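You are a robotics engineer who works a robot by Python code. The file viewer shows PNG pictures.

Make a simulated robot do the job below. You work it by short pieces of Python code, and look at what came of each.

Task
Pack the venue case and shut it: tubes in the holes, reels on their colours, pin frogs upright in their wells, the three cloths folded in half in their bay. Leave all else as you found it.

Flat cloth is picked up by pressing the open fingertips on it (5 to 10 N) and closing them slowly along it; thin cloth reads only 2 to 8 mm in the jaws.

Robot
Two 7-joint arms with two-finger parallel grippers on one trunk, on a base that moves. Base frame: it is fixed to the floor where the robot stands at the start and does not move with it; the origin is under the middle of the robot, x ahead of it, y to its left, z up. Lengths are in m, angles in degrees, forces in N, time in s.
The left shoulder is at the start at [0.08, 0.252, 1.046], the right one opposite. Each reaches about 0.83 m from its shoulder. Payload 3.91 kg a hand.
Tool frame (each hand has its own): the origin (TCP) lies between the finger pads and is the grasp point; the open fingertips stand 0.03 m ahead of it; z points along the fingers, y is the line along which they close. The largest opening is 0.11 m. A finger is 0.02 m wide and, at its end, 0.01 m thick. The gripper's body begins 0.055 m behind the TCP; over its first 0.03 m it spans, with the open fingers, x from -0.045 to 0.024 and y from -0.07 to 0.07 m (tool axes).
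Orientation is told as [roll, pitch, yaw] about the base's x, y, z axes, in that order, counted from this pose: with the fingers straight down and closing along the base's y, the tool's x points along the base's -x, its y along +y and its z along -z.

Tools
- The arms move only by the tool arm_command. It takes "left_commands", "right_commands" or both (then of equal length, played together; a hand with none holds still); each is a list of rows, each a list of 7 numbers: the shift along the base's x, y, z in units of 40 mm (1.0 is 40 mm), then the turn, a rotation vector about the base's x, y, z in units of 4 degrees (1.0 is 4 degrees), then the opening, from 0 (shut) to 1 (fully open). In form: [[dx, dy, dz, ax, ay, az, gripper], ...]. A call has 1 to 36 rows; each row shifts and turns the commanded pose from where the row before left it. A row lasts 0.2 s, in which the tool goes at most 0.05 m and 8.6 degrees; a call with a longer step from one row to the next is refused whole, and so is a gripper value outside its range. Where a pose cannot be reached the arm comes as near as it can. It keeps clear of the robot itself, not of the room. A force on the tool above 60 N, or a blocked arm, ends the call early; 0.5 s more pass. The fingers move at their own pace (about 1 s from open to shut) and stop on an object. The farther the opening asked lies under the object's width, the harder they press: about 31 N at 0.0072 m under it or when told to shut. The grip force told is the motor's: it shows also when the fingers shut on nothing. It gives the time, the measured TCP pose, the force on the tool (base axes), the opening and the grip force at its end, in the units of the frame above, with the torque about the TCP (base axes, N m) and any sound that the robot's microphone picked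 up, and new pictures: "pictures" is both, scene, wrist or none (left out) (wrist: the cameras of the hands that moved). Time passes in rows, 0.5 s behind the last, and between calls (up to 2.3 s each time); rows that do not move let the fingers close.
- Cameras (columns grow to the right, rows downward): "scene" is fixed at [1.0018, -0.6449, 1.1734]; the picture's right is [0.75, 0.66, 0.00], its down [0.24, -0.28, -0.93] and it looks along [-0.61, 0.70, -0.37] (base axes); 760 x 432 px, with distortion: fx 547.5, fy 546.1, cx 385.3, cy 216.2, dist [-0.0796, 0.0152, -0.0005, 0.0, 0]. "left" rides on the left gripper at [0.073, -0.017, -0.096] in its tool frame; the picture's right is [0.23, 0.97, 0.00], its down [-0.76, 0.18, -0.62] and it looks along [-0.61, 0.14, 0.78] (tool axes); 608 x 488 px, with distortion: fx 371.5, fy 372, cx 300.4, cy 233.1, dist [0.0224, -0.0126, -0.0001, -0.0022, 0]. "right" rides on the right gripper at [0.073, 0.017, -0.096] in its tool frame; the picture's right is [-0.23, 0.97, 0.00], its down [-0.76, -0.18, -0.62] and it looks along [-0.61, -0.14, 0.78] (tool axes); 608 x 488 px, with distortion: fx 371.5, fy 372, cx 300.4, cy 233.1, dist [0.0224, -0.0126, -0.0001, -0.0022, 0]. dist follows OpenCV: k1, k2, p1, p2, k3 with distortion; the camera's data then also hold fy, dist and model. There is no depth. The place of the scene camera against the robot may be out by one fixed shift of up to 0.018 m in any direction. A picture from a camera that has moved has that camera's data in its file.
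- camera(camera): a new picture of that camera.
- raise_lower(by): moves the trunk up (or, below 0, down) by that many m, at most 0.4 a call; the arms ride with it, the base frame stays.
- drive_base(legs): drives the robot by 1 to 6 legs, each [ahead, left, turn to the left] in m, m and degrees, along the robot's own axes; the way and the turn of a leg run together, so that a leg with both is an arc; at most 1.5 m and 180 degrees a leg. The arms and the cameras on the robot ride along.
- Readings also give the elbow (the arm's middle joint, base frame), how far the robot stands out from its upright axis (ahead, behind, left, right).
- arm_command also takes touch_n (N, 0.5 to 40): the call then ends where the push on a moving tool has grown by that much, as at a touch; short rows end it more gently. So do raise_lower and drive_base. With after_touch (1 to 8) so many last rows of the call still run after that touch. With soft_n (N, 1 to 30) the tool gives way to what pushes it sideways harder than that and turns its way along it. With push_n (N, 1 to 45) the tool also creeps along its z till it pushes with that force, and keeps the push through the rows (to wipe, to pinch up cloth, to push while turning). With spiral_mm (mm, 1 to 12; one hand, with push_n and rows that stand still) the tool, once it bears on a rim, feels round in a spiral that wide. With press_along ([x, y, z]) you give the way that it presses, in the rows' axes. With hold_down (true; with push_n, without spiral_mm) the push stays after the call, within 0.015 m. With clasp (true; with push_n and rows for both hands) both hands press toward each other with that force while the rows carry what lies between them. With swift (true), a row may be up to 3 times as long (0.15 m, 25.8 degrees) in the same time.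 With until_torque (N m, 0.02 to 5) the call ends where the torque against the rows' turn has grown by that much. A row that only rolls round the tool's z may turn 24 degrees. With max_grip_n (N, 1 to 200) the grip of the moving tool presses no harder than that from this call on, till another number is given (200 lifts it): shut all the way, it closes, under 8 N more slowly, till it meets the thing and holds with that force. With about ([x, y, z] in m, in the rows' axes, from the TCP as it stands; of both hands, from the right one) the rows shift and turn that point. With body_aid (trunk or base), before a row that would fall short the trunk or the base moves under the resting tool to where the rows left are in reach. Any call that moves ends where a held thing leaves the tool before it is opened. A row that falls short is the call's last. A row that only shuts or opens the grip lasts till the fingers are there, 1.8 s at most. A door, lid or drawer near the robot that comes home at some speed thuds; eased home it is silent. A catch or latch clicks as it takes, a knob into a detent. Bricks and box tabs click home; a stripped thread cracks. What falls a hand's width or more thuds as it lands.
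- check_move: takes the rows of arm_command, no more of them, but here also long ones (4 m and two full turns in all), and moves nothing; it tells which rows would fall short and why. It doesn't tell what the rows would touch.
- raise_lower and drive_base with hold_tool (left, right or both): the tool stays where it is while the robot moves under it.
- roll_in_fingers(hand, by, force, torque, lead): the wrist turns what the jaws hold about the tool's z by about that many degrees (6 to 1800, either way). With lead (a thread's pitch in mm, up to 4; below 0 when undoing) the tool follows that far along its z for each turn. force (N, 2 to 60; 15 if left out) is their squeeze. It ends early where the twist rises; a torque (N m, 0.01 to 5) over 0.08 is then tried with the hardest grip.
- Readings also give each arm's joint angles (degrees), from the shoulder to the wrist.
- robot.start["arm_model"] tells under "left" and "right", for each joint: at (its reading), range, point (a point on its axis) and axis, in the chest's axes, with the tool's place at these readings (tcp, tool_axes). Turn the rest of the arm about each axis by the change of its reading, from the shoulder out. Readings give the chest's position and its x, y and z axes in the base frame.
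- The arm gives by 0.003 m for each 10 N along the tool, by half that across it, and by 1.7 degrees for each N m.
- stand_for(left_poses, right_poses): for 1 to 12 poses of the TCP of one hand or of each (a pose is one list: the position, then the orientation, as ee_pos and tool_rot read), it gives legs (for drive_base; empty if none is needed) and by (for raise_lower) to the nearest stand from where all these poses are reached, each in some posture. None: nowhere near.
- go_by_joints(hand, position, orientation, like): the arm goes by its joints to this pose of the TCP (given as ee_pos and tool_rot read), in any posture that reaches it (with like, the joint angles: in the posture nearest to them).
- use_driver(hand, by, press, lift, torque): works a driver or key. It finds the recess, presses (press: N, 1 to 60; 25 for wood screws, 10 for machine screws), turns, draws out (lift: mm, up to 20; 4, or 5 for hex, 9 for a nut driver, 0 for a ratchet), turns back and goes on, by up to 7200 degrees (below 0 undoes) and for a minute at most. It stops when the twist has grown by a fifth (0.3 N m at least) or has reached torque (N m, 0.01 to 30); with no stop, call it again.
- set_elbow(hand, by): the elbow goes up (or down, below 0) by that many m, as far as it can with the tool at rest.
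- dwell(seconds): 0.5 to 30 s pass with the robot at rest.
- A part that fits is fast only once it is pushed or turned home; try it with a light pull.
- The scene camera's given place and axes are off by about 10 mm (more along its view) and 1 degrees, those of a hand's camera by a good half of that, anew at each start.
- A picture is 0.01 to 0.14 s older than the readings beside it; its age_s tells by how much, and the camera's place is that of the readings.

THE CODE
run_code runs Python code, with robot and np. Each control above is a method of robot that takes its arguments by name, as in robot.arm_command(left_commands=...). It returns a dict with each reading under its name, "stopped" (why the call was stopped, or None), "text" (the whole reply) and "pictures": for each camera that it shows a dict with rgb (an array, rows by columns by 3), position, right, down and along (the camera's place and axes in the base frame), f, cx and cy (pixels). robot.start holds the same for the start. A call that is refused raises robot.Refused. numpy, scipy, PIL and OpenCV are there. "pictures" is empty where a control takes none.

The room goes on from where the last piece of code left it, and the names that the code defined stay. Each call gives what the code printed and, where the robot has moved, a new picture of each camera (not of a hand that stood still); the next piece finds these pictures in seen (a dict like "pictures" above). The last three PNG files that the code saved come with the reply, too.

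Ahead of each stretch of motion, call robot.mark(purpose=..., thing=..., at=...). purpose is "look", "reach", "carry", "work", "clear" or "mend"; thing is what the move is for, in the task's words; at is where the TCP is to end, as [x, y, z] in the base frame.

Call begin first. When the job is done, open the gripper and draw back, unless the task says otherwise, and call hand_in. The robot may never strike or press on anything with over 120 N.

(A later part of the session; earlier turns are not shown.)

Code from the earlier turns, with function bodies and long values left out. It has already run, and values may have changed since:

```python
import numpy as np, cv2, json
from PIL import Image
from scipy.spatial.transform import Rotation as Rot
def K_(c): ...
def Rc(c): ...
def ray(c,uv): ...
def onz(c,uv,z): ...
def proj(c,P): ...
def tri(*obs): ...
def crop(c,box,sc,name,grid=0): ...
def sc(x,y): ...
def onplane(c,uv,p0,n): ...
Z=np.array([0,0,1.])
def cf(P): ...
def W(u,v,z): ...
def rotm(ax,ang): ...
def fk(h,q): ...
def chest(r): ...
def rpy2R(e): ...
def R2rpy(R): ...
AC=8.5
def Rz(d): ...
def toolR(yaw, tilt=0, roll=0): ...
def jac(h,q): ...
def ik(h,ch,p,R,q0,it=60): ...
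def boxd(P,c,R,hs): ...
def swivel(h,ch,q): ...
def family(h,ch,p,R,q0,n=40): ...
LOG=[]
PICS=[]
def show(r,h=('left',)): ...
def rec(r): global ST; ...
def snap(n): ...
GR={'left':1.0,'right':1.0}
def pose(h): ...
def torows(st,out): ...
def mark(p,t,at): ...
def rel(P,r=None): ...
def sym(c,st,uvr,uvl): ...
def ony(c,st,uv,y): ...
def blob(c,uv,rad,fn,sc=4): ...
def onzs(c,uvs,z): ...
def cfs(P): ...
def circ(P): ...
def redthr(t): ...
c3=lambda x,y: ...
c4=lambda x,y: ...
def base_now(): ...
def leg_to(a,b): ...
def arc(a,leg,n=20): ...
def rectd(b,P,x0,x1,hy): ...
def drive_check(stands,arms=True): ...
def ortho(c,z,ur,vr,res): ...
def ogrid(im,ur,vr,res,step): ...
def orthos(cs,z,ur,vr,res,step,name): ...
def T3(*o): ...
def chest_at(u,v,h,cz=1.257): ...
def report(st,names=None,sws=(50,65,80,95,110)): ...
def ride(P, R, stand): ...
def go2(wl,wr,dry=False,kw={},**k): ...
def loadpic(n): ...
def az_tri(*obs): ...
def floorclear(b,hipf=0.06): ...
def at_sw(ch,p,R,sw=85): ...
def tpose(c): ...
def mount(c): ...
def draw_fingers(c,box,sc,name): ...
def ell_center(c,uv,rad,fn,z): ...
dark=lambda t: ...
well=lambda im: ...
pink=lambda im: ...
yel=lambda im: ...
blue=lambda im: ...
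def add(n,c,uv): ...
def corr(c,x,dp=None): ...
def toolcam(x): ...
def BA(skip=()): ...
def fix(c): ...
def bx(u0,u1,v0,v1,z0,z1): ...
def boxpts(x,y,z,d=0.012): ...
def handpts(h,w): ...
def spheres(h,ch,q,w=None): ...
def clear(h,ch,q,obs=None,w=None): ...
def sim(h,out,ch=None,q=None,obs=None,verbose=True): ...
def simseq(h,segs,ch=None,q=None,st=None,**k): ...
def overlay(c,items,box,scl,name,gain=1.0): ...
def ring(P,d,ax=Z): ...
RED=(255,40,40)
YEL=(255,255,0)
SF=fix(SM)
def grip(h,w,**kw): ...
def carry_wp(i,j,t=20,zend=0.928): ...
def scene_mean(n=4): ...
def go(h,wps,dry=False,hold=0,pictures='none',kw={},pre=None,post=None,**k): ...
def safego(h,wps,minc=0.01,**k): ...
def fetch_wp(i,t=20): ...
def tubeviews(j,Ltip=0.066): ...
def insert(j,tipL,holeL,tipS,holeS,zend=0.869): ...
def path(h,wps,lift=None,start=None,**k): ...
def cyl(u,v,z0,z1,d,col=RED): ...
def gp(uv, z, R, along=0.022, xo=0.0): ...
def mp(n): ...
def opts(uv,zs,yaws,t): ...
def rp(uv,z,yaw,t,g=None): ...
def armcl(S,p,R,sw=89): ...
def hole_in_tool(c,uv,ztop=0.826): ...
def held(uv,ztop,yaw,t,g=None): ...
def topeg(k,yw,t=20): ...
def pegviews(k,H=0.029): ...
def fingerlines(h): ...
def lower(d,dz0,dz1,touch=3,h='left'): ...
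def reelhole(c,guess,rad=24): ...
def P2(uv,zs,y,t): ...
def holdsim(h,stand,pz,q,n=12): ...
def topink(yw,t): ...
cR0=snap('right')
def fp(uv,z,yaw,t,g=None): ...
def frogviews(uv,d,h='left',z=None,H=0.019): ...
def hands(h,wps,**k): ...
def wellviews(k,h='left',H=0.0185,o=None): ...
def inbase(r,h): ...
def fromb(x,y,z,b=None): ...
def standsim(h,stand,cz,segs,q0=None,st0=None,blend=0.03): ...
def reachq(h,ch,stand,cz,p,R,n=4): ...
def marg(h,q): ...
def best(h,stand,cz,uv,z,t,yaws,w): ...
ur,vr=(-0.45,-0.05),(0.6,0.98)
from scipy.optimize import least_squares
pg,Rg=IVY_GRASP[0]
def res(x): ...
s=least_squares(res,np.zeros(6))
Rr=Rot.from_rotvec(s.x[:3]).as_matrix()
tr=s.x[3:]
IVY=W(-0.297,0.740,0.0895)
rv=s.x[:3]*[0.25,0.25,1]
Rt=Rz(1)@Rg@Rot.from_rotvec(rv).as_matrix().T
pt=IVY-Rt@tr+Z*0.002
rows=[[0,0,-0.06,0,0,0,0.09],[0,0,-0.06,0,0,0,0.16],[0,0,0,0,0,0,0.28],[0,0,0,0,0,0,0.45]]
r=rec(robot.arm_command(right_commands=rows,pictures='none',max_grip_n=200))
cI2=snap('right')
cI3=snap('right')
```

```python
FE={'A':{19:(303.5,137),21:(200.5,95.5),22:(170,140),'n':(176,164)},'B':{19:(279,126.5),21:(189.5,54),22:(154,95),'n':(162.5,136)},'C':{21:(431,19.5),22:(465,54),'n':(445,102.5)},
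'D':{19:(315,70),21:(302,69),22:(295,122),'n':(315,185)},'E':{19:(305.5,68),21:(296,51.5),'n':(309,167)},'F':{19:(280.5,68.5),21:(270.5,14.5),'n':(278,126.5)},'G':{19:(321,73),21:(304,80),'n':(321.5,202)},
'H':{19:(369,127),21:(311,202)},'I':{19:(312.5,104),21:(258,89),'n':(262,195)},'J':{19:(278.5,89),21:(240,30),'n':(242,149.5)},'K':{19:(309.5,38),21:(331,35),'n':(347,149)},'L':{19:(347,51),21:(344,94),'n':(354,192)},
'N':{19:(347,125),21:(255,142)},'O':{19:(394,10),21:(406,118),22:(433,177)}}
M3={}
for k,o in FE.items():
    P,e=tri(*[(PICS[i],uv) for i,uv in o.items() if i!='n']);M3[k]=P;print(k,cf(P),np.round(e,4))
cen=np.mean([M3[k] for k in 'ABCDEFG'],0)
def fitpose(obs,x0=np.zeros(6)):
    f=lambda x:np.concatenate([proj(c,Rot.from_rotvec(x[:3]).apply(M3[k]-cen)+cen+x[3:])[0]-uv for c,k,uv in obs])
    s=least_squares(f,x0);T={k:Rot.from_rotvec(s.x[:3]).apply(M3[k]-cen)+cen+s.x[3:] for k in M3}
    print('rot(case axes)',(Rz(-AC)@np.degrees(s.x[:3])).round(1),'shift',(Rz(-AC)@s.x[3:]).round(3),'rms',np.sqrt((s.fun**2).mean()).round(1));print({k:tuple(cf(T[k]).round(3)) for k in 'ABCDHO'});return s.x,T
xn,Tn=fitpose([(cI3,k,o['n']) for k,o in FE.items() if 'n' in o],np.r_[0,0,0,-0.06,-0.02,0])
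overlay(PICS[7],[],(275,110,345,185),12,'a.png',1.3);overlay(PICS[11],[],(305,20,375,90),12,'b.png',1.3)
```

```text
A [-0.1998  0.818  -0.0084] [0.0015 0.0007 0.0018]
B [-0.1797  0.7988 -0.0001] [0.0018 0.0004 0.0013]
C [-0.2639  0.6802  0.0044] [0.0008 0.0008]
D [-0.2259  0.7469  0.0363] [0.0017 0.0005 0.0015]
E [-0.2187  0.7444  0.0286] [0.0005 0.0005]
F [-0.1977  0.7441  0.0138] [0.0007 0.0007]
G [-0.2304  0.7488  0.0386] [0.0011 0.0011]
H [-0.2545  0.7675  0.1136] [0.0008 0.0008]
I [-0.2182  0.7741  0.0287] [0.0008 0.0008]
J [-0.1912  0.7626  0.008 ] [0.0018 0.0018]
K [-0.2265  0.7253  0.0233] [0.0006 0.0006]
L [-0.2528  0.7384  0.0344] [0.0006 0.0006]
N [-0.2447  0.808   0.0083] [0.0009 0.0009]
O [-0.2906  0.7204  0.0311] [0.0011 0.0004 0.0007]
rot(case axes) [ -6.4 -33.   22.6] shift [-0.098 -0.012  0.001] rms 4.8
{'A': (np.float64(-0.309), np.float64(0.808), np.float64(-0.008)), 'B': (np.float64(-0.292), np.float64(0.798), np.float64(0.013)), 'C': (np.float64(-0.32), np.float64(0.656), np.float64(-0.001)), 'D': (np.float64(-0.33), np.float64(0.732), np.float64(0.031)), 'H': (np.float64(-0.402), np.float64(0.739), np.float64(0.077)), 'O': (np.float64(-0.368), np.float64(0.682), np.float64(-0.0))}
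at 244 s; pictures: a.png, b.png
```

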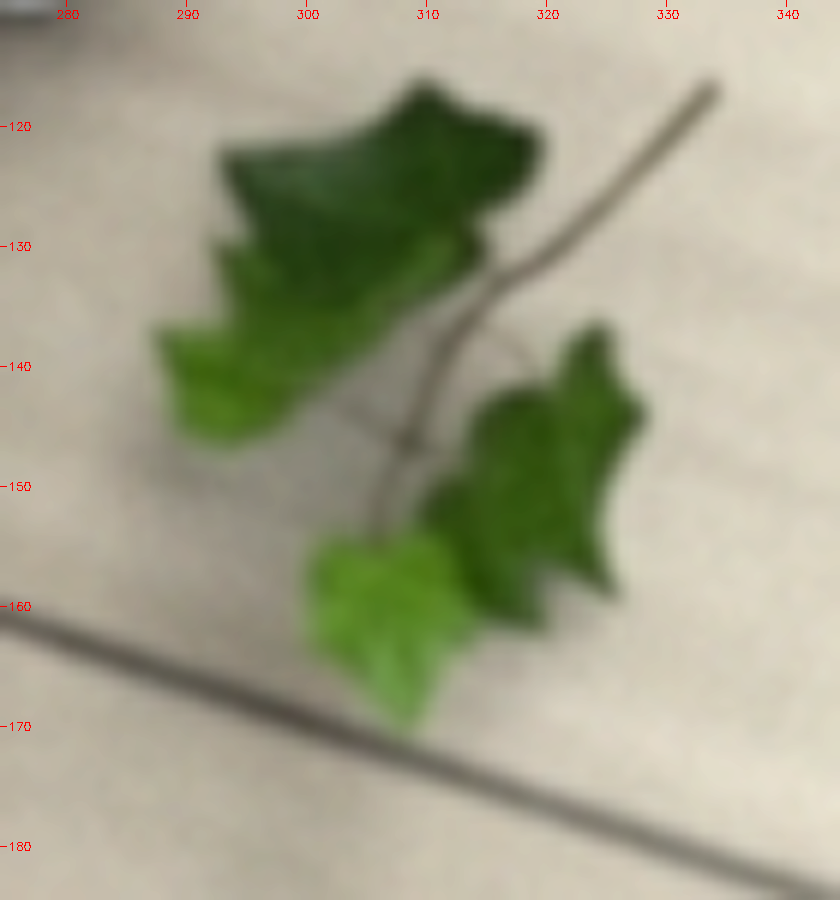

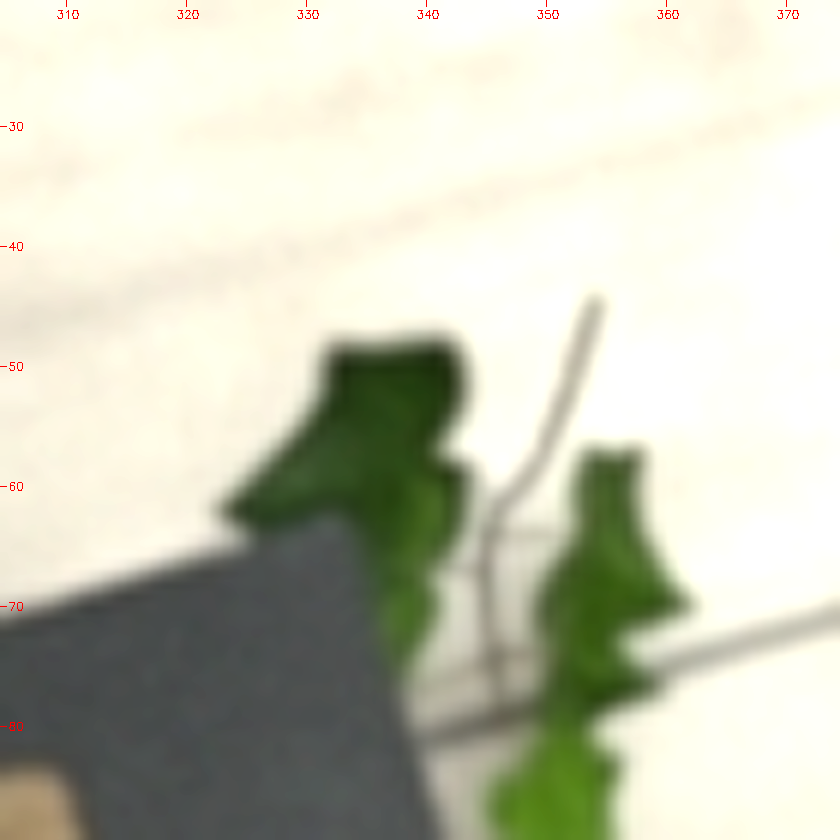

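```python
o7={'H':(333.5,117),'D':(314.5,135.8),'F':(308.5,146.5),'C':(293,122),'O':(310,116),'A':(325.5,159.5),'B':(320,162),'N':(328.5,144)}
c7=fix(PICS[7])
def fit2(c,o,x0):
    def f(x):
        T=lambda k:Rot.from_rotvec(x[:3]).apply(M3[k]-cen)+cen+x[3:]
        return np.r_[np.concatenate([proj(c,T(k))[0]-uv for k,uv in o.items()]),(T('A')[2]+0.005)*300,(T('C')[2]-0.002)*300]
    s=least_squares(f,x0);T={k:Rot.from_rotvec(s.x[:3]).apply(M3[k]-cen)+cen+s.x[3:] for k in M3}
    print('rot',(Rz(-AC)@np.degrees(s.x[:3])).round(1),'shift',(Rz(-AC)@s.x[3:]).round(3),'rms',np.sqrt((s.fun**2).mean()).round(2));print({k:cf(T[k]).round(3).tolist() for k in 'ABCDHO'});return s.x,T
x7,T7=fit2(c7,o7,np.r_[0,0,0,-0.05,0,0])
o11={'H':(354,44.5),'D':(345.3,64),'F':(345.7,75),'C':(323,62),'O':(332.5,48),'A':(362,70),'B':(360,76),'N':(358,57)}
x11,T11=fit2(fix(PICS[11]),o11,np.zeros(6))
d=Rot.from_rotvec(xn[:3])*Rot.from_rotvec(x7[:3]).inv();print('now against first',(Rz(-AC)@np.degrees(d.as_rotvec())).round(1),np.degrees(d.magnitude()),(Rz(-AC)@(xn[3:]-x7[3:])).round(3))
```

```text
rot [ -9.5 -24.3  -3.4] shift [-0.054  0.008  0.004] rms 0.54
{'A': [-0.24, 0.821, -0.005], 'B': [-0.227, 0.803, 0.014], 'C': [-0.316, 0.689, 0.001], 'D': [-0.288, 0.759, 0.035], 'H': [-0.344, 0.793, 0.09], 'O': [-0.347, 0.733, 0.008]}
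rot [ 1.3 -0.3 -1. ] shift [0.01  0.011 0.   ] rms 0.48
{'A': [-0.188, 0.829, -0.006], 'B': [-0.169, 0.81, 0.001], 'C': [-0.255, 0.692, 0.003], 'D': [-0.216, 0.758, 0.036], 'H': [-0.245, 0.777, 0.114], 'O': [-0.281, 0.732, 0.03]}
now against first [-2.8 -7.  26.3] 27.395307839619953 [-0.044 -0.02  -0.002]
at 244 s; pictures: none, as the robot has not moved
```

```python
for i in (12,13,14,15): print(LOG[i]['right_grip_width'],LOG[i]['right_finger_force'])
n=Rot.from_rotvec(xn[:3]).apply(Rg@Rr.T@np.array([0,1,0]));print('pad normal now',Rz(-AC)@n,np.degrees(np.arctan2(*(Rz(-AC)@n)[[1,0]])))
n7=Rot.from_rotvec(x7[:3]).apply(Rg@Rr.T@np.array([0,1,0]));print('at first pose',Rz(-AC)@n7)
# stem's line in the model
for a,b_ in (((325,90),(298,105)),((340,107),(299,130)),((355,117),(305,168))):
    P,e=tri((PICS[19],a),(PICS[21],b_));print(cf(P),np.round(e,4),cf(Rot.from_rotvec(xn[:3]).apply(P-cen)+cen+xn[3:]))
it=[(np.array([Tn[k] for k in 'FEDGH']),RED)]+[(Tn[k][None],YEL) for k in 'ABCIJKL']+fingerlines('right')
overlay(cI3,it,(90,0,470,330),3,'r0.png',1.2)
```

```text
0.095 0.1
0.014 0.1
0.0057 11.3
0.0032 8.2
pad normal now [ 0.1583 -0.9232  0.3502] -80.27132304263023
at first pose [-0.2336 -0.9222  0.3082]
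[-0.2311  0.7536  0.066 ] [0.0012 0.0012] [-0.353   0.7357  0.052 ]
[-0.2388  0.762   0.0759] [0.0015 0.0015] [-0.3671  0.7403  0.0545]
[-0.2476  0.7653  0.0959] [0. 0.] [-0.386   0.7396  0.0661]
at 244 s; pictures: r0.png
```

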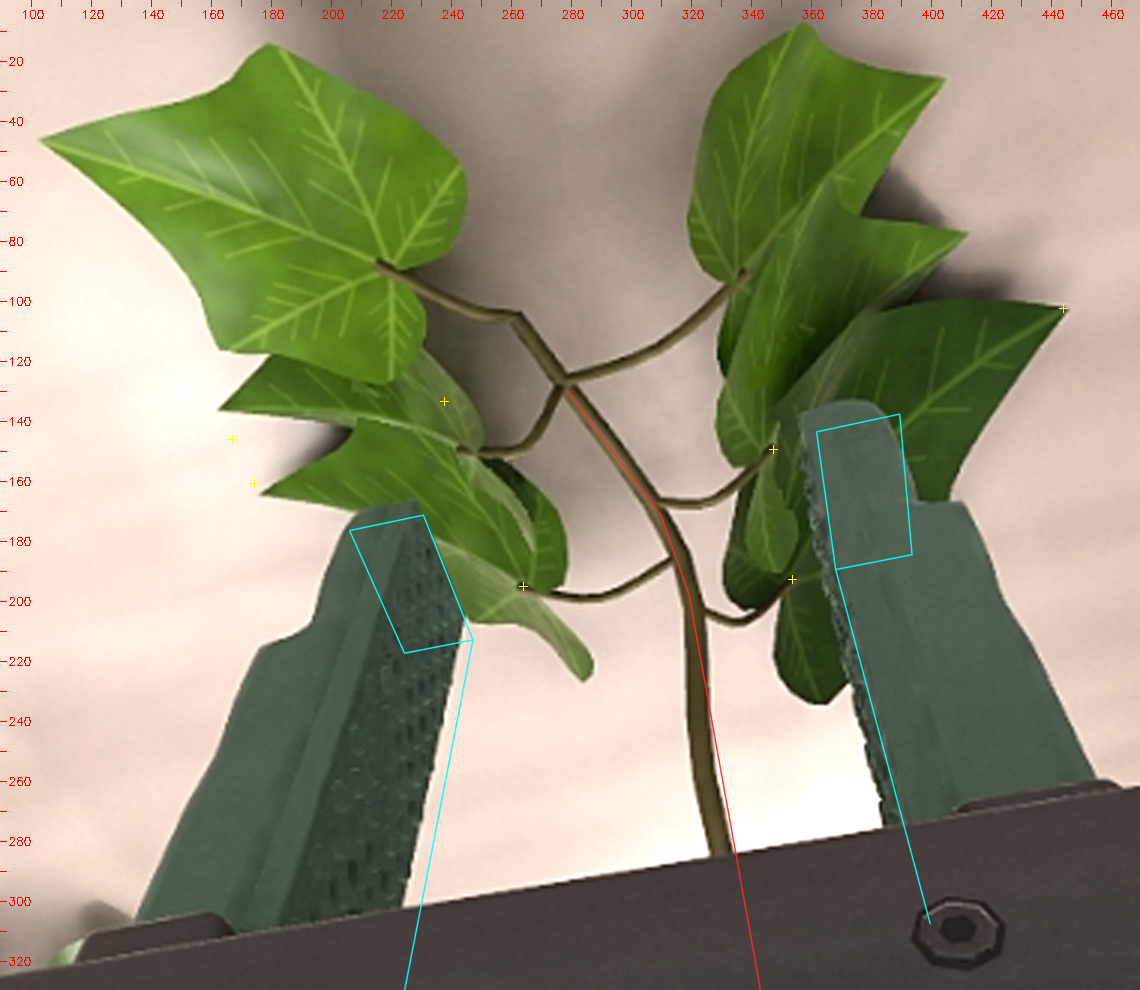

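```python
def show(r,hs=('left',)):
    print('stopped',r['stopped'],'t',r['time_s'])
    for h in hs:
        print(h,'case',cf(np.array(r[h+'_ee_pos'])),'rot',r[h+'_tool_rot'],'F',r[h+'_wrist_force'],'T',r[h+'_ft_torque'],'w',r[h+'_grip_width'],'g',r[h+'_finger_force'],'mean',r.get(h+'_mean force'))
        print('   q',r[h+'_joint angles'],'elbow',cf(np.array(r[h+'_elbow'])))
    print('base',base_now(),'chest z',r['chest position'][2],'out',r.get('stands out'))
    for l in r['text'].split('\n'):
        k=l.split(':')[0]
        if not(k.startswith(('left_','right_','time_s','robot x','chest','stands out','trunk travel','stopped in','left joints','right joints'))): print('  +',l[:300])
wi=[(W(-0.35,0.738,0.094),toolR(177,0),0.36),(W(-0.385,0.7385,0.084),toolR(178,0),0.3)]
ok,m=go('right',wi,dry=True,vmax=0.02,blend=0.01)
if ok:
    mark('mend','ivy sprig',wi[-1][0]);r=go('right',wi,vmax=0.02,blend=0.01)
    c=snap('right');overlay(c,[(np.array([Tn[k] for k in 'FEDGH']),RED)]+fingerlines('right'),(150,0,450,330),3,'r0.png',1.2)
```

```text
sim ok True lid,case,tab,wall,other [0.532 0.239 0.17  0.651 0.291 0.178] at [0 0 0 0 0 0] of 6 q [  89.   17. -123.   77. -143.   46. -169.] sw 88
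6 rows every row is in reach
stopped None t 245.9
right case [-0.385   0.7389  0.0842] rot [0.0, 0.0, -173.4] F [-0.1, 0.3, -0.2] T [-0.03, -0.03, 0.0] w 0.0333 g 0.1 mean None
   q [89.6, 17.2, -123.5, 77.1, -142.6, 45.7, -168.6] elbow [-0.1812  0.7545  0.5061]
base [-0.4931  0.3867 91.4   ] chest z 0.7736 out [0.5, 0.31, 0.6, 0.41]
  + stops so far: 3
at 246 s; pictures: scene, right, r0.png
```

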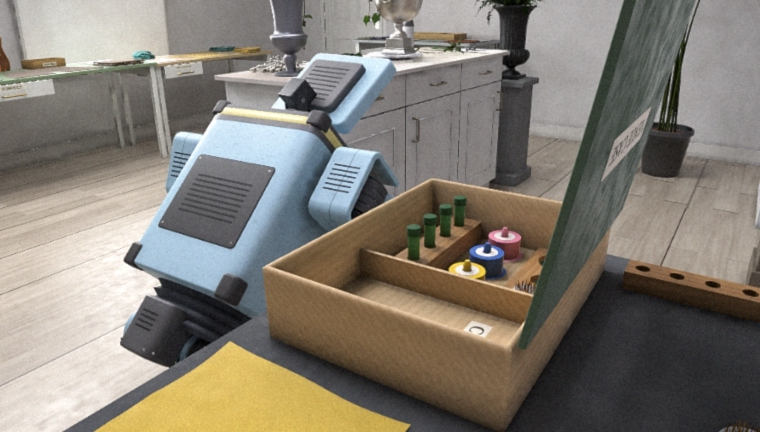

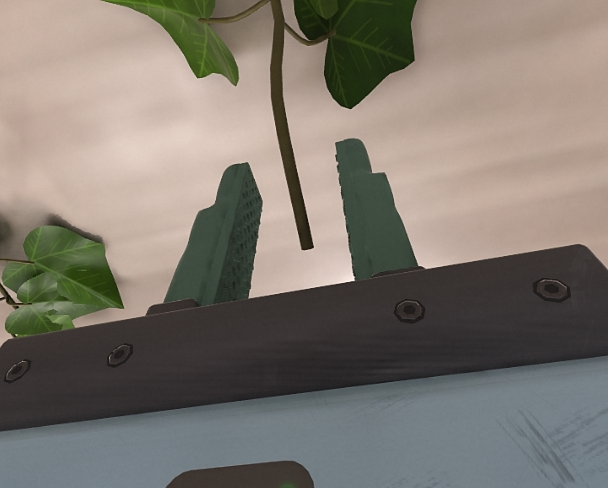

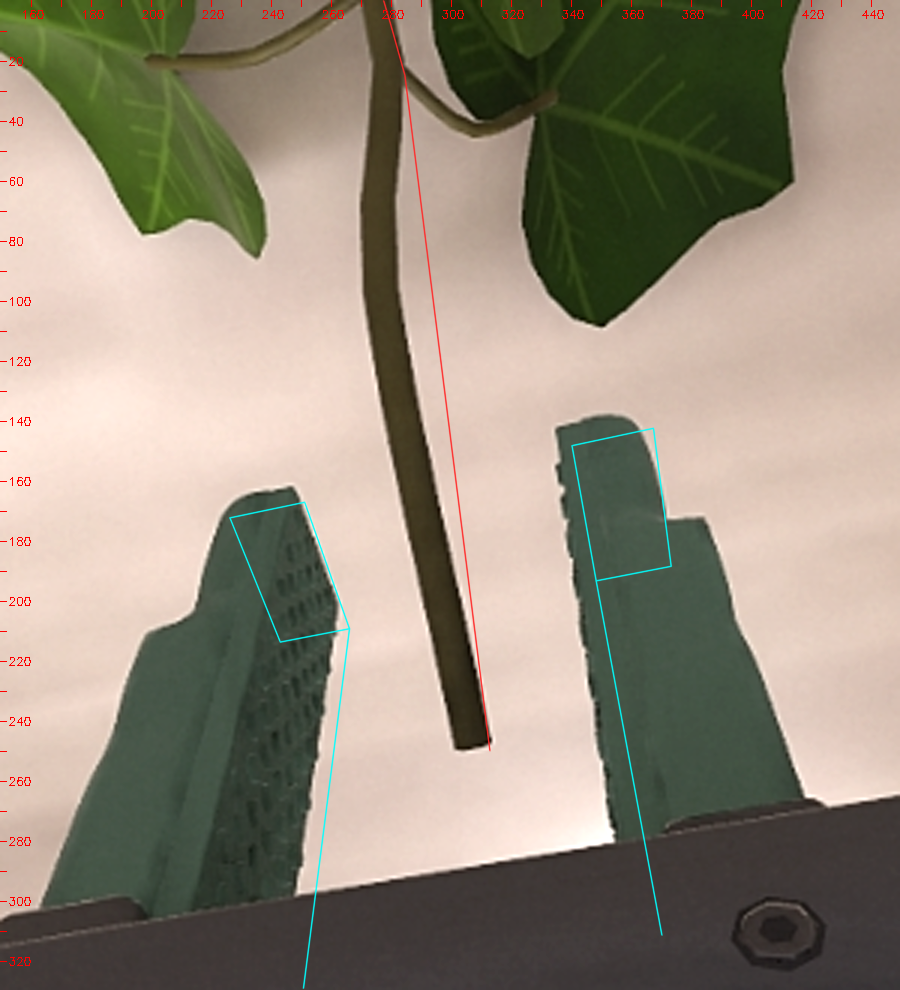

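```python
mark('mend','ivy sprig',W(-0.339,0.771,0.088))
r=grip('right',0.0,max_grip_n=10)
c=snap('right');a=c['rgb'].copy()
if r['right_grip_width']>0.0015:
    r=go('right',[(W(-0.339,0.771,0.088),toolR(152,0),0)],vmax=0.012)
    c=snap('right');Image.fromarray(np.hstack([a,c['rgb']])).save('a.png')
```

```text
stopped None t 248.1
right case [-0.3852  0.7388  0.0843] rot [0.0, -0.1, -173.4] F [-0.4, 0.2, -0.2] T [-0.04, -0.06, -0.02] w 0.0022 g 30.6 mean [-0.23, 0.34, -0.25]
   q [89.6, 17.2, -123.5, 77.1, -142.6, 45.7, -168.6] elbow [-0.1812  0.7545  0.5061]
base [-0.4931  0.3867 91.4   ] chest z 0.7736 out [0.5, 0.31, 0.6, 0.41]
  + stops so far: 3
stopped None t 249.8
right case [-0.3385  0.7721  0.088 ] rot [0.1, 0.0, 160.6] F [-0.5, -0.1, -0.3] T [0.02, -0.09, -0.01] w 0.0025 g 10.7 mean None
   q [88.3, 25.0, -115.8, 77.1, -140.4, 44.6, -154.7] elbow [-0.1402  0.7441  0.5131]
base [-0.4931  0.3867 91.4   ] chest z 0.7736 out [0.5, 0.31, 0.6, 0.45]
  + stops so far: 3
at 250 s; pictures: scene, right, a.png
```

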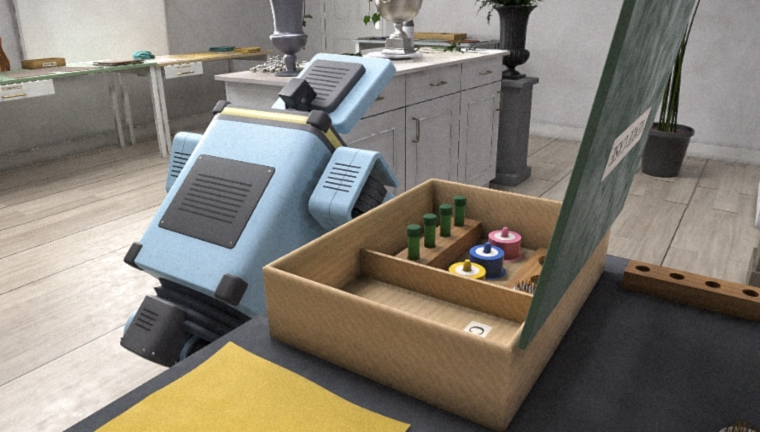

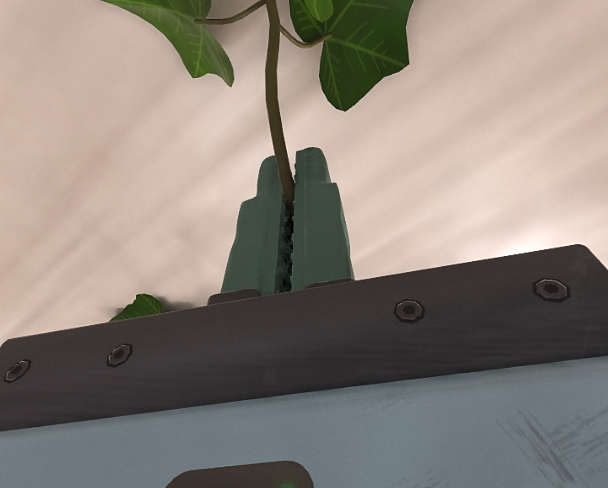

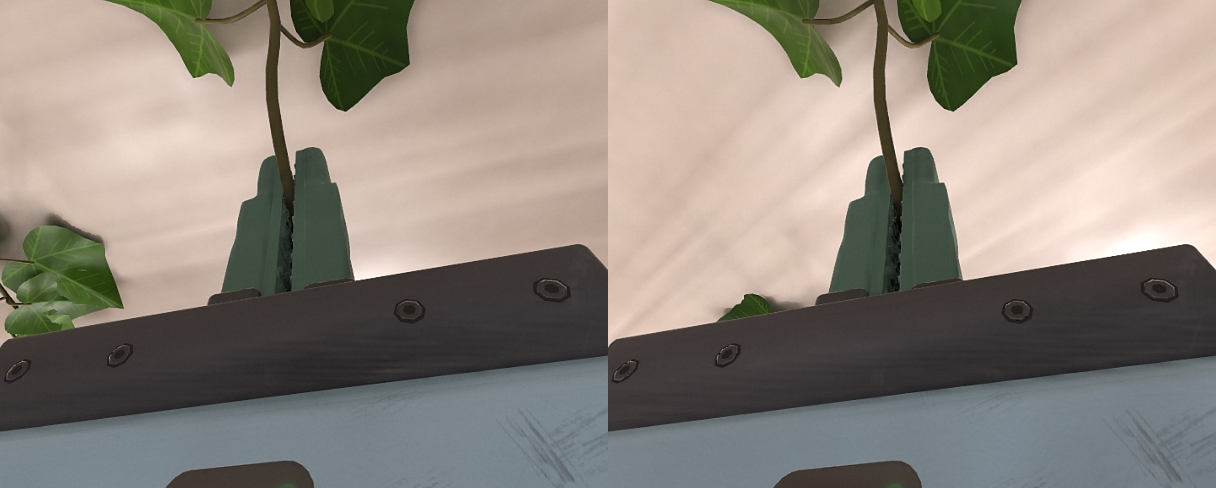

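```python
mark('clear','ivy sprig',W(-0.339,0.771,0.0845))
rows=[[0,0,-0.045,0,0,0,0.0],[0,0,-0.045,0,0,0,0.0],[0,0,0,0,0,0,0.12],[0,0,0,0,0,0,0.4]]
r=rec(robot.arm_command(right_commands=rows,pictures='none',max_grip_n=200));GR['right']=0.4;show(r,('right',))
cI4=snap('right');cI5=fix(snap('left'))
it=[(np.array([T7[k] for k in 'FEDGH']),RED)]+[(T7[k][None],YEL) for k in 'ABCNO']
overlay(cI4,it,(100,0,500,330),2.5 if 0 else 2,'r0.png',1.2)
overlay(cI5,it,(0,0,160,160),6,'l0.png',1.2)
```

```text
stopped None t 251.1
right case [-0.3384  0.7719  0.0847] rot [0.1, 0.0, 160.6] F [-0.2, 0.0, 0.2] T [0.01, -0.05, 0.0] w 0.0442 g 0.2 mean [-0.29, 0.06, 0.1]
   q [88.0, 24.6, -115.8, 76.1, -140.2, 44.1, -154.9] elbow [-0.1413  0.7434  0.511 ]
base [-0.4931  0.3867 91.4   ] chest z 0.7736 out [0.5, 0.31, 0.6, 0.45]
  + stops so far: 3
at 251 s; pictures: scene, right, r0.png, l0.png
```

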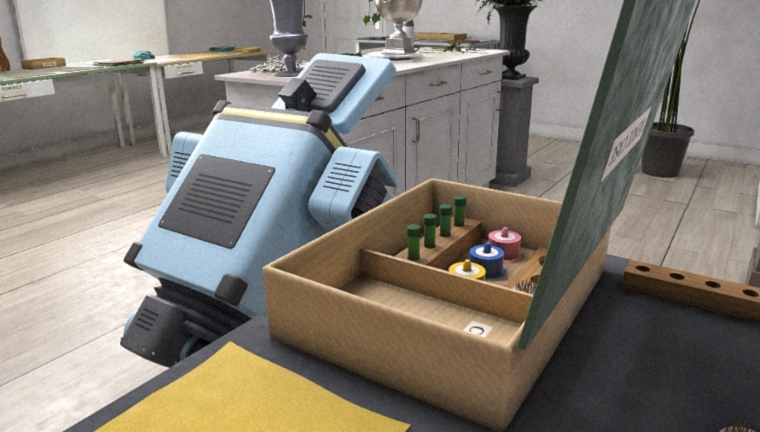

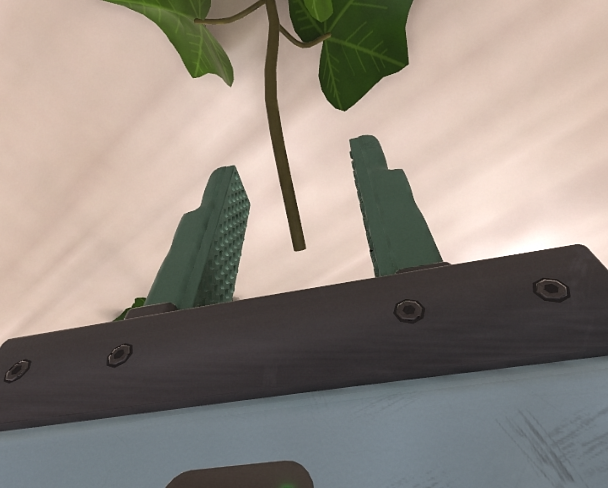

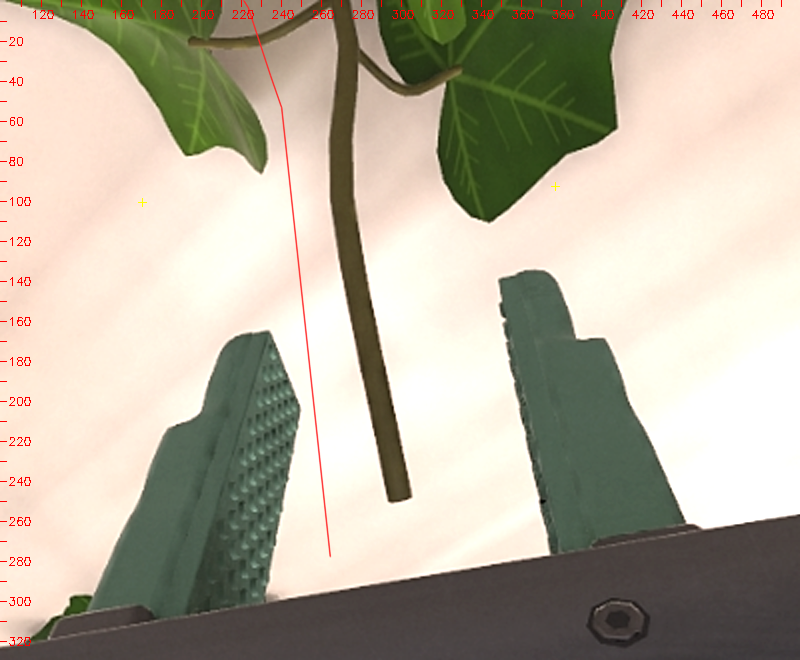

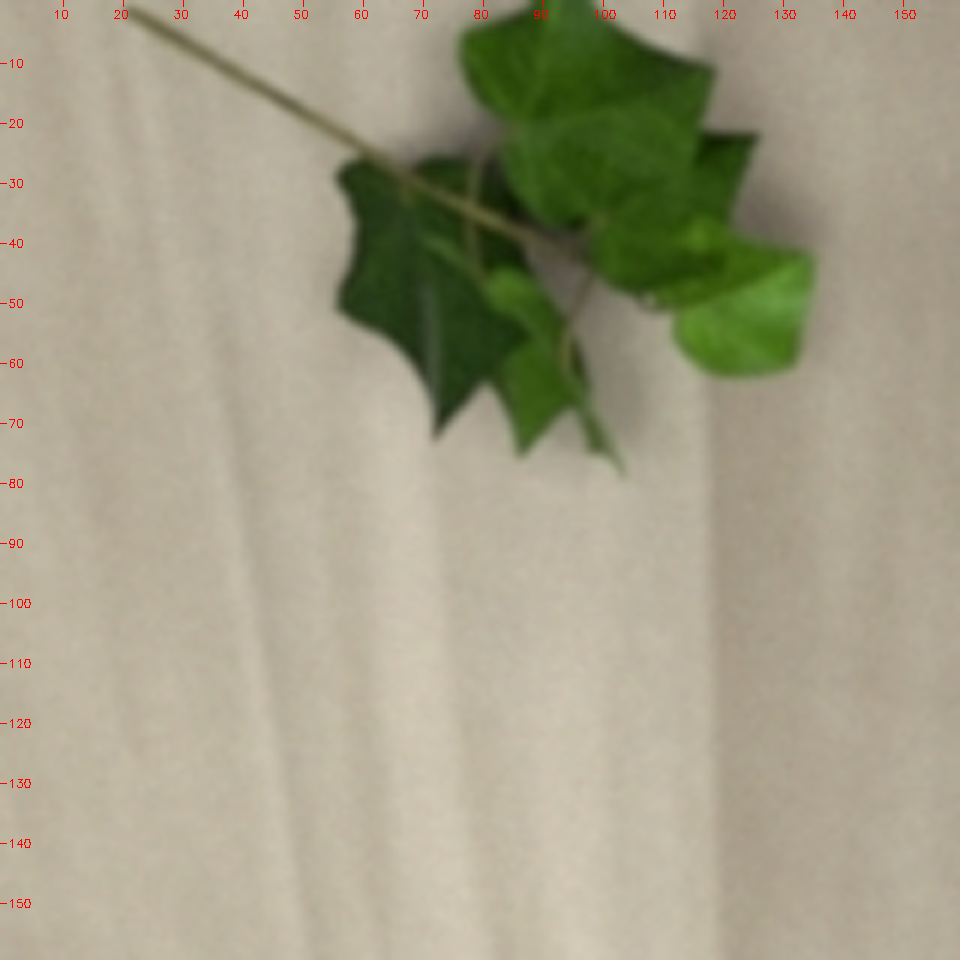

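```python
p0,R0=pose('right');b=base_now()
wi=[(p0+Z*0.09,R0,0.4),(W(-0.28,0.79,0.40),toolR(115,0),0.6),(fromb(0.41,-0.26,0.645),toolR(b[2],0),0.6)]
mark('clear','ivy sprig',wi[-1][0]);r=safego('right',wi,blend=0.05)
if not r['stopped']:
    mark('reach','large pin frog',wi[-1][0]+Z*0.39);r=rec(robot.raise_lower(by=0.39));show(r,('right',))
F1=(-0.25,-0.15,50)
legs=drive_check([F1])
```

```text
sim ok False lid,case,tab,wall,other [0.357 0.197 0.12  0.486 0.23  0.126] at [15 15 15 15 15 15] of 16 q [ 141.   68.  -76.  142.  -75.  100. -105.] sw 96
16 rows right hand would fall short: row 13 (row 13: joint 4 at its end (1 is at the shoulder); short by 0.039 m and 4.0 degrees; another posture of the arm reaches the last pose; with body_aid the robot looks for a place from which the rows are in reach)
Traceback (most recent call last):
  File "code136", line 3, in <module>
    mark('clear','ivy sprig',wi[-1][0]);r=safego('right',wi,blend=0.05)
                                          ~~~~~~^^^^^^^^^^^^^^^^^^^^^^^
  File "code60", line 14, in safego
    if not ok or m.min()<minc: raise RuntimeError('not clear %s'%m)
                               ^^^^^^^^^^^^^^^^^^^^^^^^^^^^^^^^^^^^
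RuntimeError: not clear [0.357  0.197  0.1203 0.4863 0.2303 0.1264]
at 251 s; pictures: scene
```

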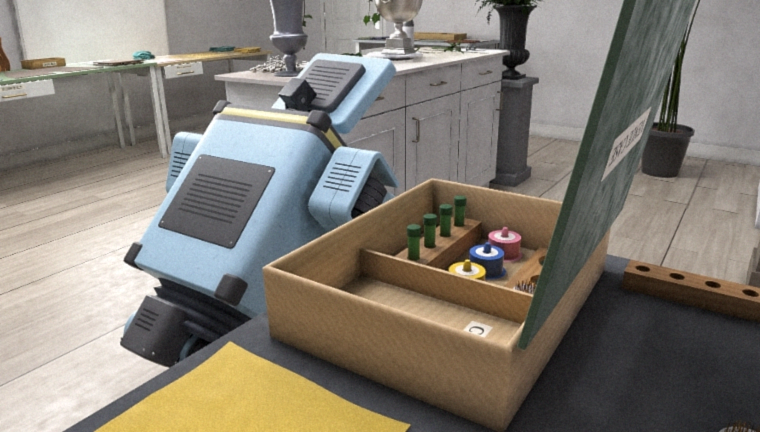

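```python
wi=[(p0+Z*0.09,R0,0.4),(W(-0.28,0.80,0.40),toolR(118,0),0.6),(fromb(0.445,-0.26,0.595),toolR(b[2]+8,0),0.6)]
mark('clear','ivy sprig',wi[-1][0]);r=safego('right',wi,blend=0.05)
if not r['stopped']:
    mark('reach','large pin frog',wi[-1][0]+Z*0.39);r=rec(robot.raise_lower(by=0.39));show(r,('right',))
F1=(-0.25,-0.15,50)
legs=drive_check([F1])
```

```text
sim ok True lid,case,tab,wall,other [0.373 0.203 0.126 0.492 0.238 0.131] at [14 14 14 14 14 14] of 15 q [ 136.   66.  -82.  137.  -86.   95. -117.] sw 93
15 rows every row is in reach
stopped None t 254.5
right case [-0.2447  0.8374  0.5952] rot [-0.2, -0.2, 107.9] F [-0.7, 0.3, -0.2] T [-0.04, -0.1, -0.01] w 0.066 g 0.0 mean None
   q [136.0, 66.3, -82.4, 137.1, -86.1, 94.7, -116.8] elbow [0.0375 0.7166 0.7579]
base [-0.4931  0.3867 91.4   ] chest z 0.7736 out [0.5, 0.31, 0.6, 0.61]
  + stops so far: 3
stopped None t 259.6
right case [-0.2443  0.8378  0.9834] rot [-0.2, -0.1, 108.0] F [-0.1, 0.3, -0.4] T [-0.04, -0.01, 0.0] w 0.066 g 0.0 mean None
   q [95.6, 54.4, -62.1, 117.7, -95.1, 105.6, -127.9] elbow [0.0013 0.6695 1.0939]
base [-0.4931  0.3867 91.4   ] chest z 1.1614 out [0.49, 0.28, 0.58, 0.58]
  + stops so far: 3
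[ -0.436  -0.416 -41.4  ] ivy,leg,edge [0.535 0.392 0.033]  left [0.449 0.191 0.236 0.706 0.251 0.24 ] right [-0.015  0.064  0.156  0.27   0.075  0.196]
at 260 s; pictures: scene, right, left
```

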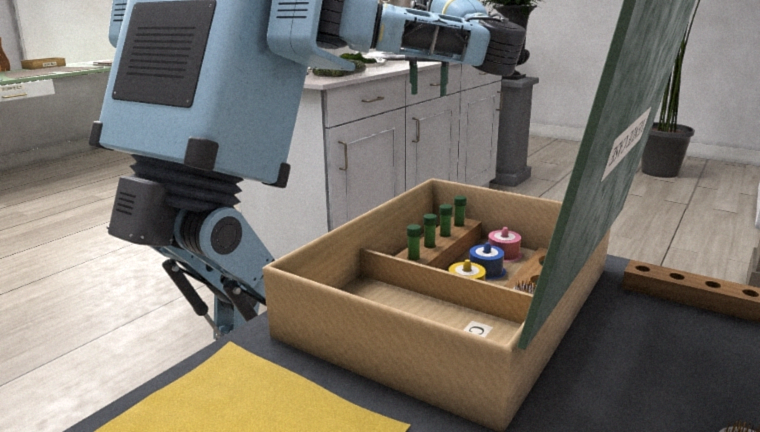

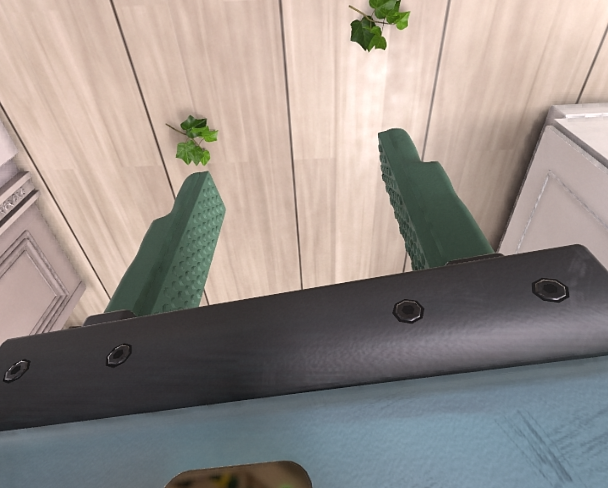

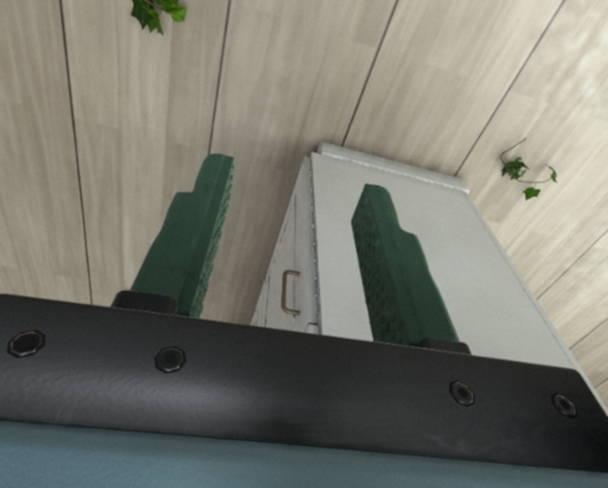

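```python
ur,vr=(-0.75,0.25),(-0.7,0.4)
orthos([PICS[2],PICS[10],PICS[12]],0.0,ur,vr,0.0022,0.1,'a.png')
orthos([SF|{'rgb':seen['scene']['rgb']},cR0],0.0,ur,vr,0.0022,0.1,'b.png')
for mid in ((-0.36,-0.08,75),(-0.38,-0.1,60),(-0.33,-0.15,70)):
  for F in ((-0.25,-0.15,50),(-0.25,-0.2,52)):
    print(mid,F);drive_check([mid,F])
```

```text
(-0.36, -0.08, 75) (-0.25, -0.15, 50)
[ -0.449  -0.188 -16.4  ] ivy,leg,edge [0.535 0.449 0.131]  left [0.758 0.477 0.469 1.019 0.532 0.144] right [0.084 0.064 0.156 0.357 0.087 0.193]
[ -0.011  -0.131 -25.   ] ivy,leg,edge [0.983 0.484 0.033]  left [0.449 0.191 0.236 0.706 0.251 0.144] right [0.022 0.064 0.156 0.279 0.071 0.221]
(-0.36, -0.08, 75) (-0.25, -0.2, 52)
[ -0.449  -0.188 -16.4  ] ivy,leg,edge [0.535 0.449 0.131]  left [0.758 0.477 0.469 1.019 0.532 0.144] right [0.084 0.064 0.156 0.357 0.087 0.193]
[ -0.059  -0.153 -23.   ] ivy,leg,edge [0.983 0.441 0.03 ]  left [0.465 0.203 0.243 0.721 0.25  0.144] right [0.036 0.064 0.156 0.277 0.071 0.221]
(-0.38, -0.1, 60) (-0.25, -0.15, 50)
[ -0.449  -0.233 -31.4  ] ivy,leg,edge [0.535 0.442 0.151]  left [0.657 0.379 0.38  0.916 0.443 0.182] right [0.089 0.064 0.156 0.358 0.072 0.193]
[  0.034  -0.135 -10.   ] ivy,leg,edge [1.003 0.484 0.033]  left [0.449 0.191 0.236 0.706 0.251 0.182] right [0.022 0.065 0.156 0.279 0.08  0.302]
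(-0.38, -0.1, 60) (-0.25, -0.2, 52)
[ -0.449  -0.233 -31.4  ] ivy,leg,edge [0.535 0.442 0.151]  left [0.657 0.379 0.38  0.916 0.443 0.182] right [0.089 0.064 0.156 0.358 0.072 0.193]
[-0.01  -0.164 -8.   ] ivy,leg,edge [1.003 0.441 0.03 ]  left [0.465 0.203 0.243 0.721 0.25  0.175] right [0.036 0.064 0.156 0.277 0.08  0.276]
(-0.33, -0.15, 70) (-0.25, -0.15, 50)
[ -0.506  -0.249 -21.4  ] ivy,leg,edge [0.535 0.44  0.1  ]  left [0.688 0.409 0.407 0.948 0.451 0.105] right [0.053 0.064 0.156 0.337 0.072 0.193]
[  0.04  -0.07 -20.  ] ivy,leg,edge [1.051 0.484 0.033]  left [0.449 0.191 0.236 0.706 0.251 0.105] right [0.022 0.065 0.156 0.279 0.073 0.285]
(-0.33, -0.15, 70) (-0.25, -0.2, 52)
[ -0.506  -0.249 -21.4  ] ivy,leg,edge [0.535 0.44  0.1  ]  left [0.688 0.409 0.407 0.948 0.451 0.105] right [0.053 0.064 0.156 0.337 0.072 0.193]
[ -0.005  -0.095 -18.   ] ivy,leg,edge [1.053 0.441 0.03 ]  left [0.465 0.203 0.243 0.721 0.25  0.105] right [0.036 0.064 0.156 0.277 0.073 0.276]
at 260 s; pictures: a.png, b.png
```

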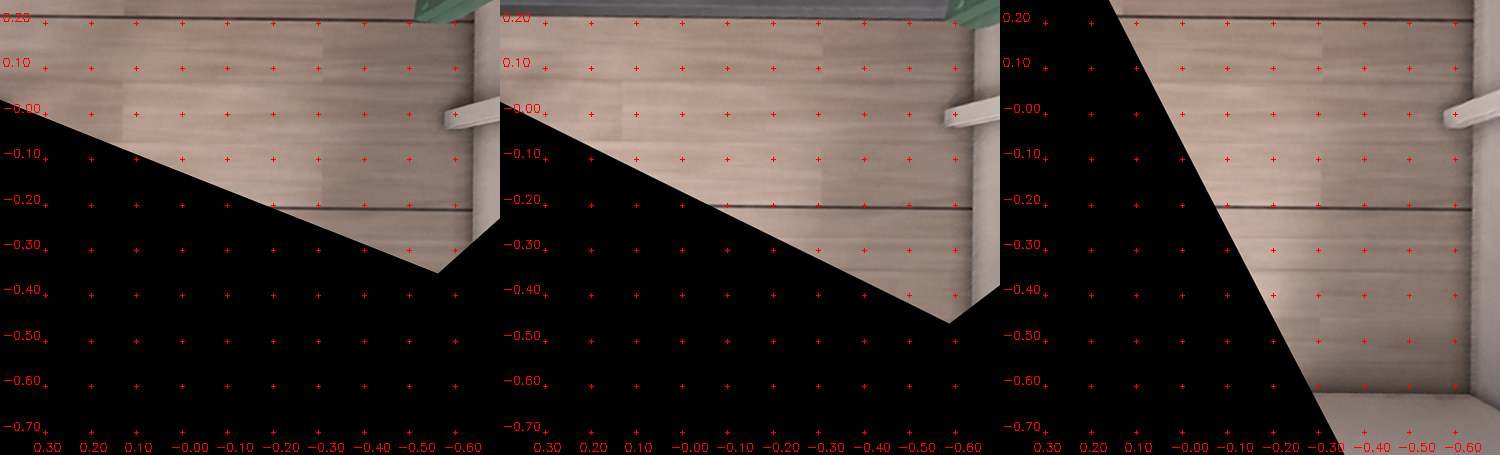

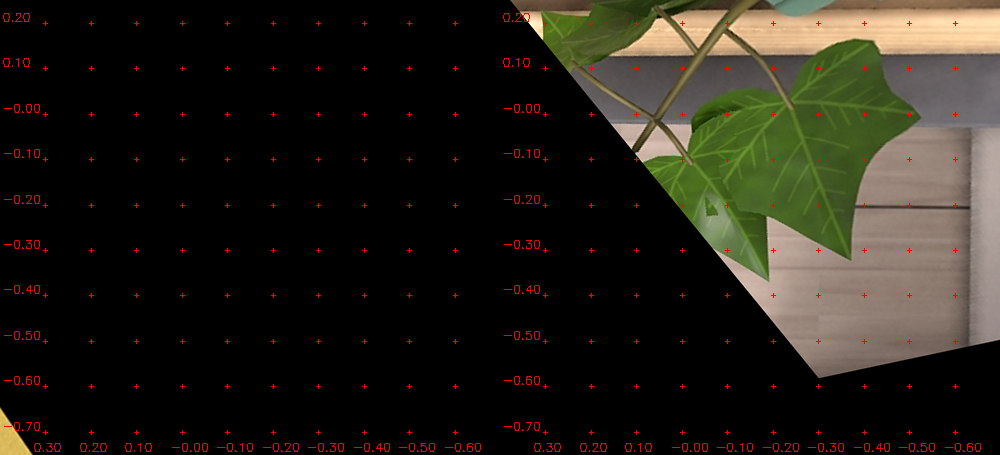

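```python
pts=np.array([W(u,v,0) for u in (-0.6,-0.45,-0.3,-0.15) for v in (-0.15,0,0.1)])
for i,c in enumerate(PICS):
    if c['name']=='scene':continue
    d=(pts-np.array(c['position']))@np.array(c['along']);uv=proj(c,pts)
    ok=(d>0.3)&(uv[:,0]>0)&(uv[:,0]<608)&(uv[:,1]>0)&(uv[:,1]<300)
    if ok.sum()>1: print(i,c['name'],c['st']['time_s'],ok.astype(int))
```

```text
4 right 7.3 [0 0 0 0 0 0 0 0 0 1 1 0]
6 left 11.1 [0 0 1 0 0 1 0 0 1 0 0 0]
7 left 14.5 [0 0 0 0 0 1 0 1 1 0 1 1]
8 left 17.4 [0 0 0 1 1 1 1 1 1 1 1 1]
10 right 17.4 [0 0 0 0 0 0 0 0 0 1 1 0]
11 left 21.9 [1 1 1 1 1 1 1 1 1 1 1 1]
12 right 21.9 [0 0 0 0 0 0 1 0 0 1 0 0]
13 left 23.5 [1 1 1 1 1 1 1 1 1 1 1 1]
14 right 23.5 [0 0 0 0 0 0 1 0 0 1 0 0]
26 right 77.3 [0 0 0 1 0 0 1 1 0 1 1 1]
28 left 80.5 [0 0 0 0 0 0 1 1 0 1 1 0]
37 left 109.9 [1 1 1 1 1 1 1 1 1 1 1 1]
39 left 122.8 [1 1 1 1 1 1 1 1 1 1 1 1]
40 left 127.4 [0 0 0 0 0 0 1 0 0 1 0 0]
41 left 140.3 [1 1 1 1 1 1 1 1 1 1 1 1]
45 left 159.6 [1 1 1 1 1 1 1 1 1 1 1 1]
46 left 161.7 [1 1 1 1 1 1 1 1 1 1 1 1]
48 left 180.9 [1 1 1 1 1 1 1 1 1 1 1 1]
49 left 182.8 [1 1 1 1 1 1 1 1 1 1 1 1]
50 left 184.4 [1 1 1 1 1 1 1 1 1 1 1 1]
51 right 194.4 [0 0 0 0 0 0 1 0 0 1 1 0]
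52 left 194.4 [1 1 0 1 1 1 1 1 1 1 1 1]
53 left 197.8 [0 0 0 1 0 0 1 0 0 1 1 0]
54 left 197.8 [0 0 0 1 0 0 1 0 0 1 1 0]
55 right 197.8 [0 0 0 0 0 0 1 0 0 1 1 0]
56 left 200.8 [0 0 0 1 0 0 1 1 0 1 1 0]
61 right 212.0 [0 0 0 0 0 0 1 0 0 1 1 0]
63 right 213.6 [0 0 0 0 0 0 1 0 0 1 1 0]
64 right 217.5 [0 0 0 0 0 0 1 0 0 1 1 0]
at 260 s; pictures: none, as the robot has not moved
```

```python
orthos([fix(PICS[8]),fix(PICS[11]),PICS[26]],0.0,ur,vr,0.0022,0.1,'a.png')
orthos([fix(PICS[6]),fix(PICS[28]),PICS[12]],0.0,ur,vr,0.0022,0.1,'b.png')
```

```text
at 260 s; pictures: a.png, b.png
```

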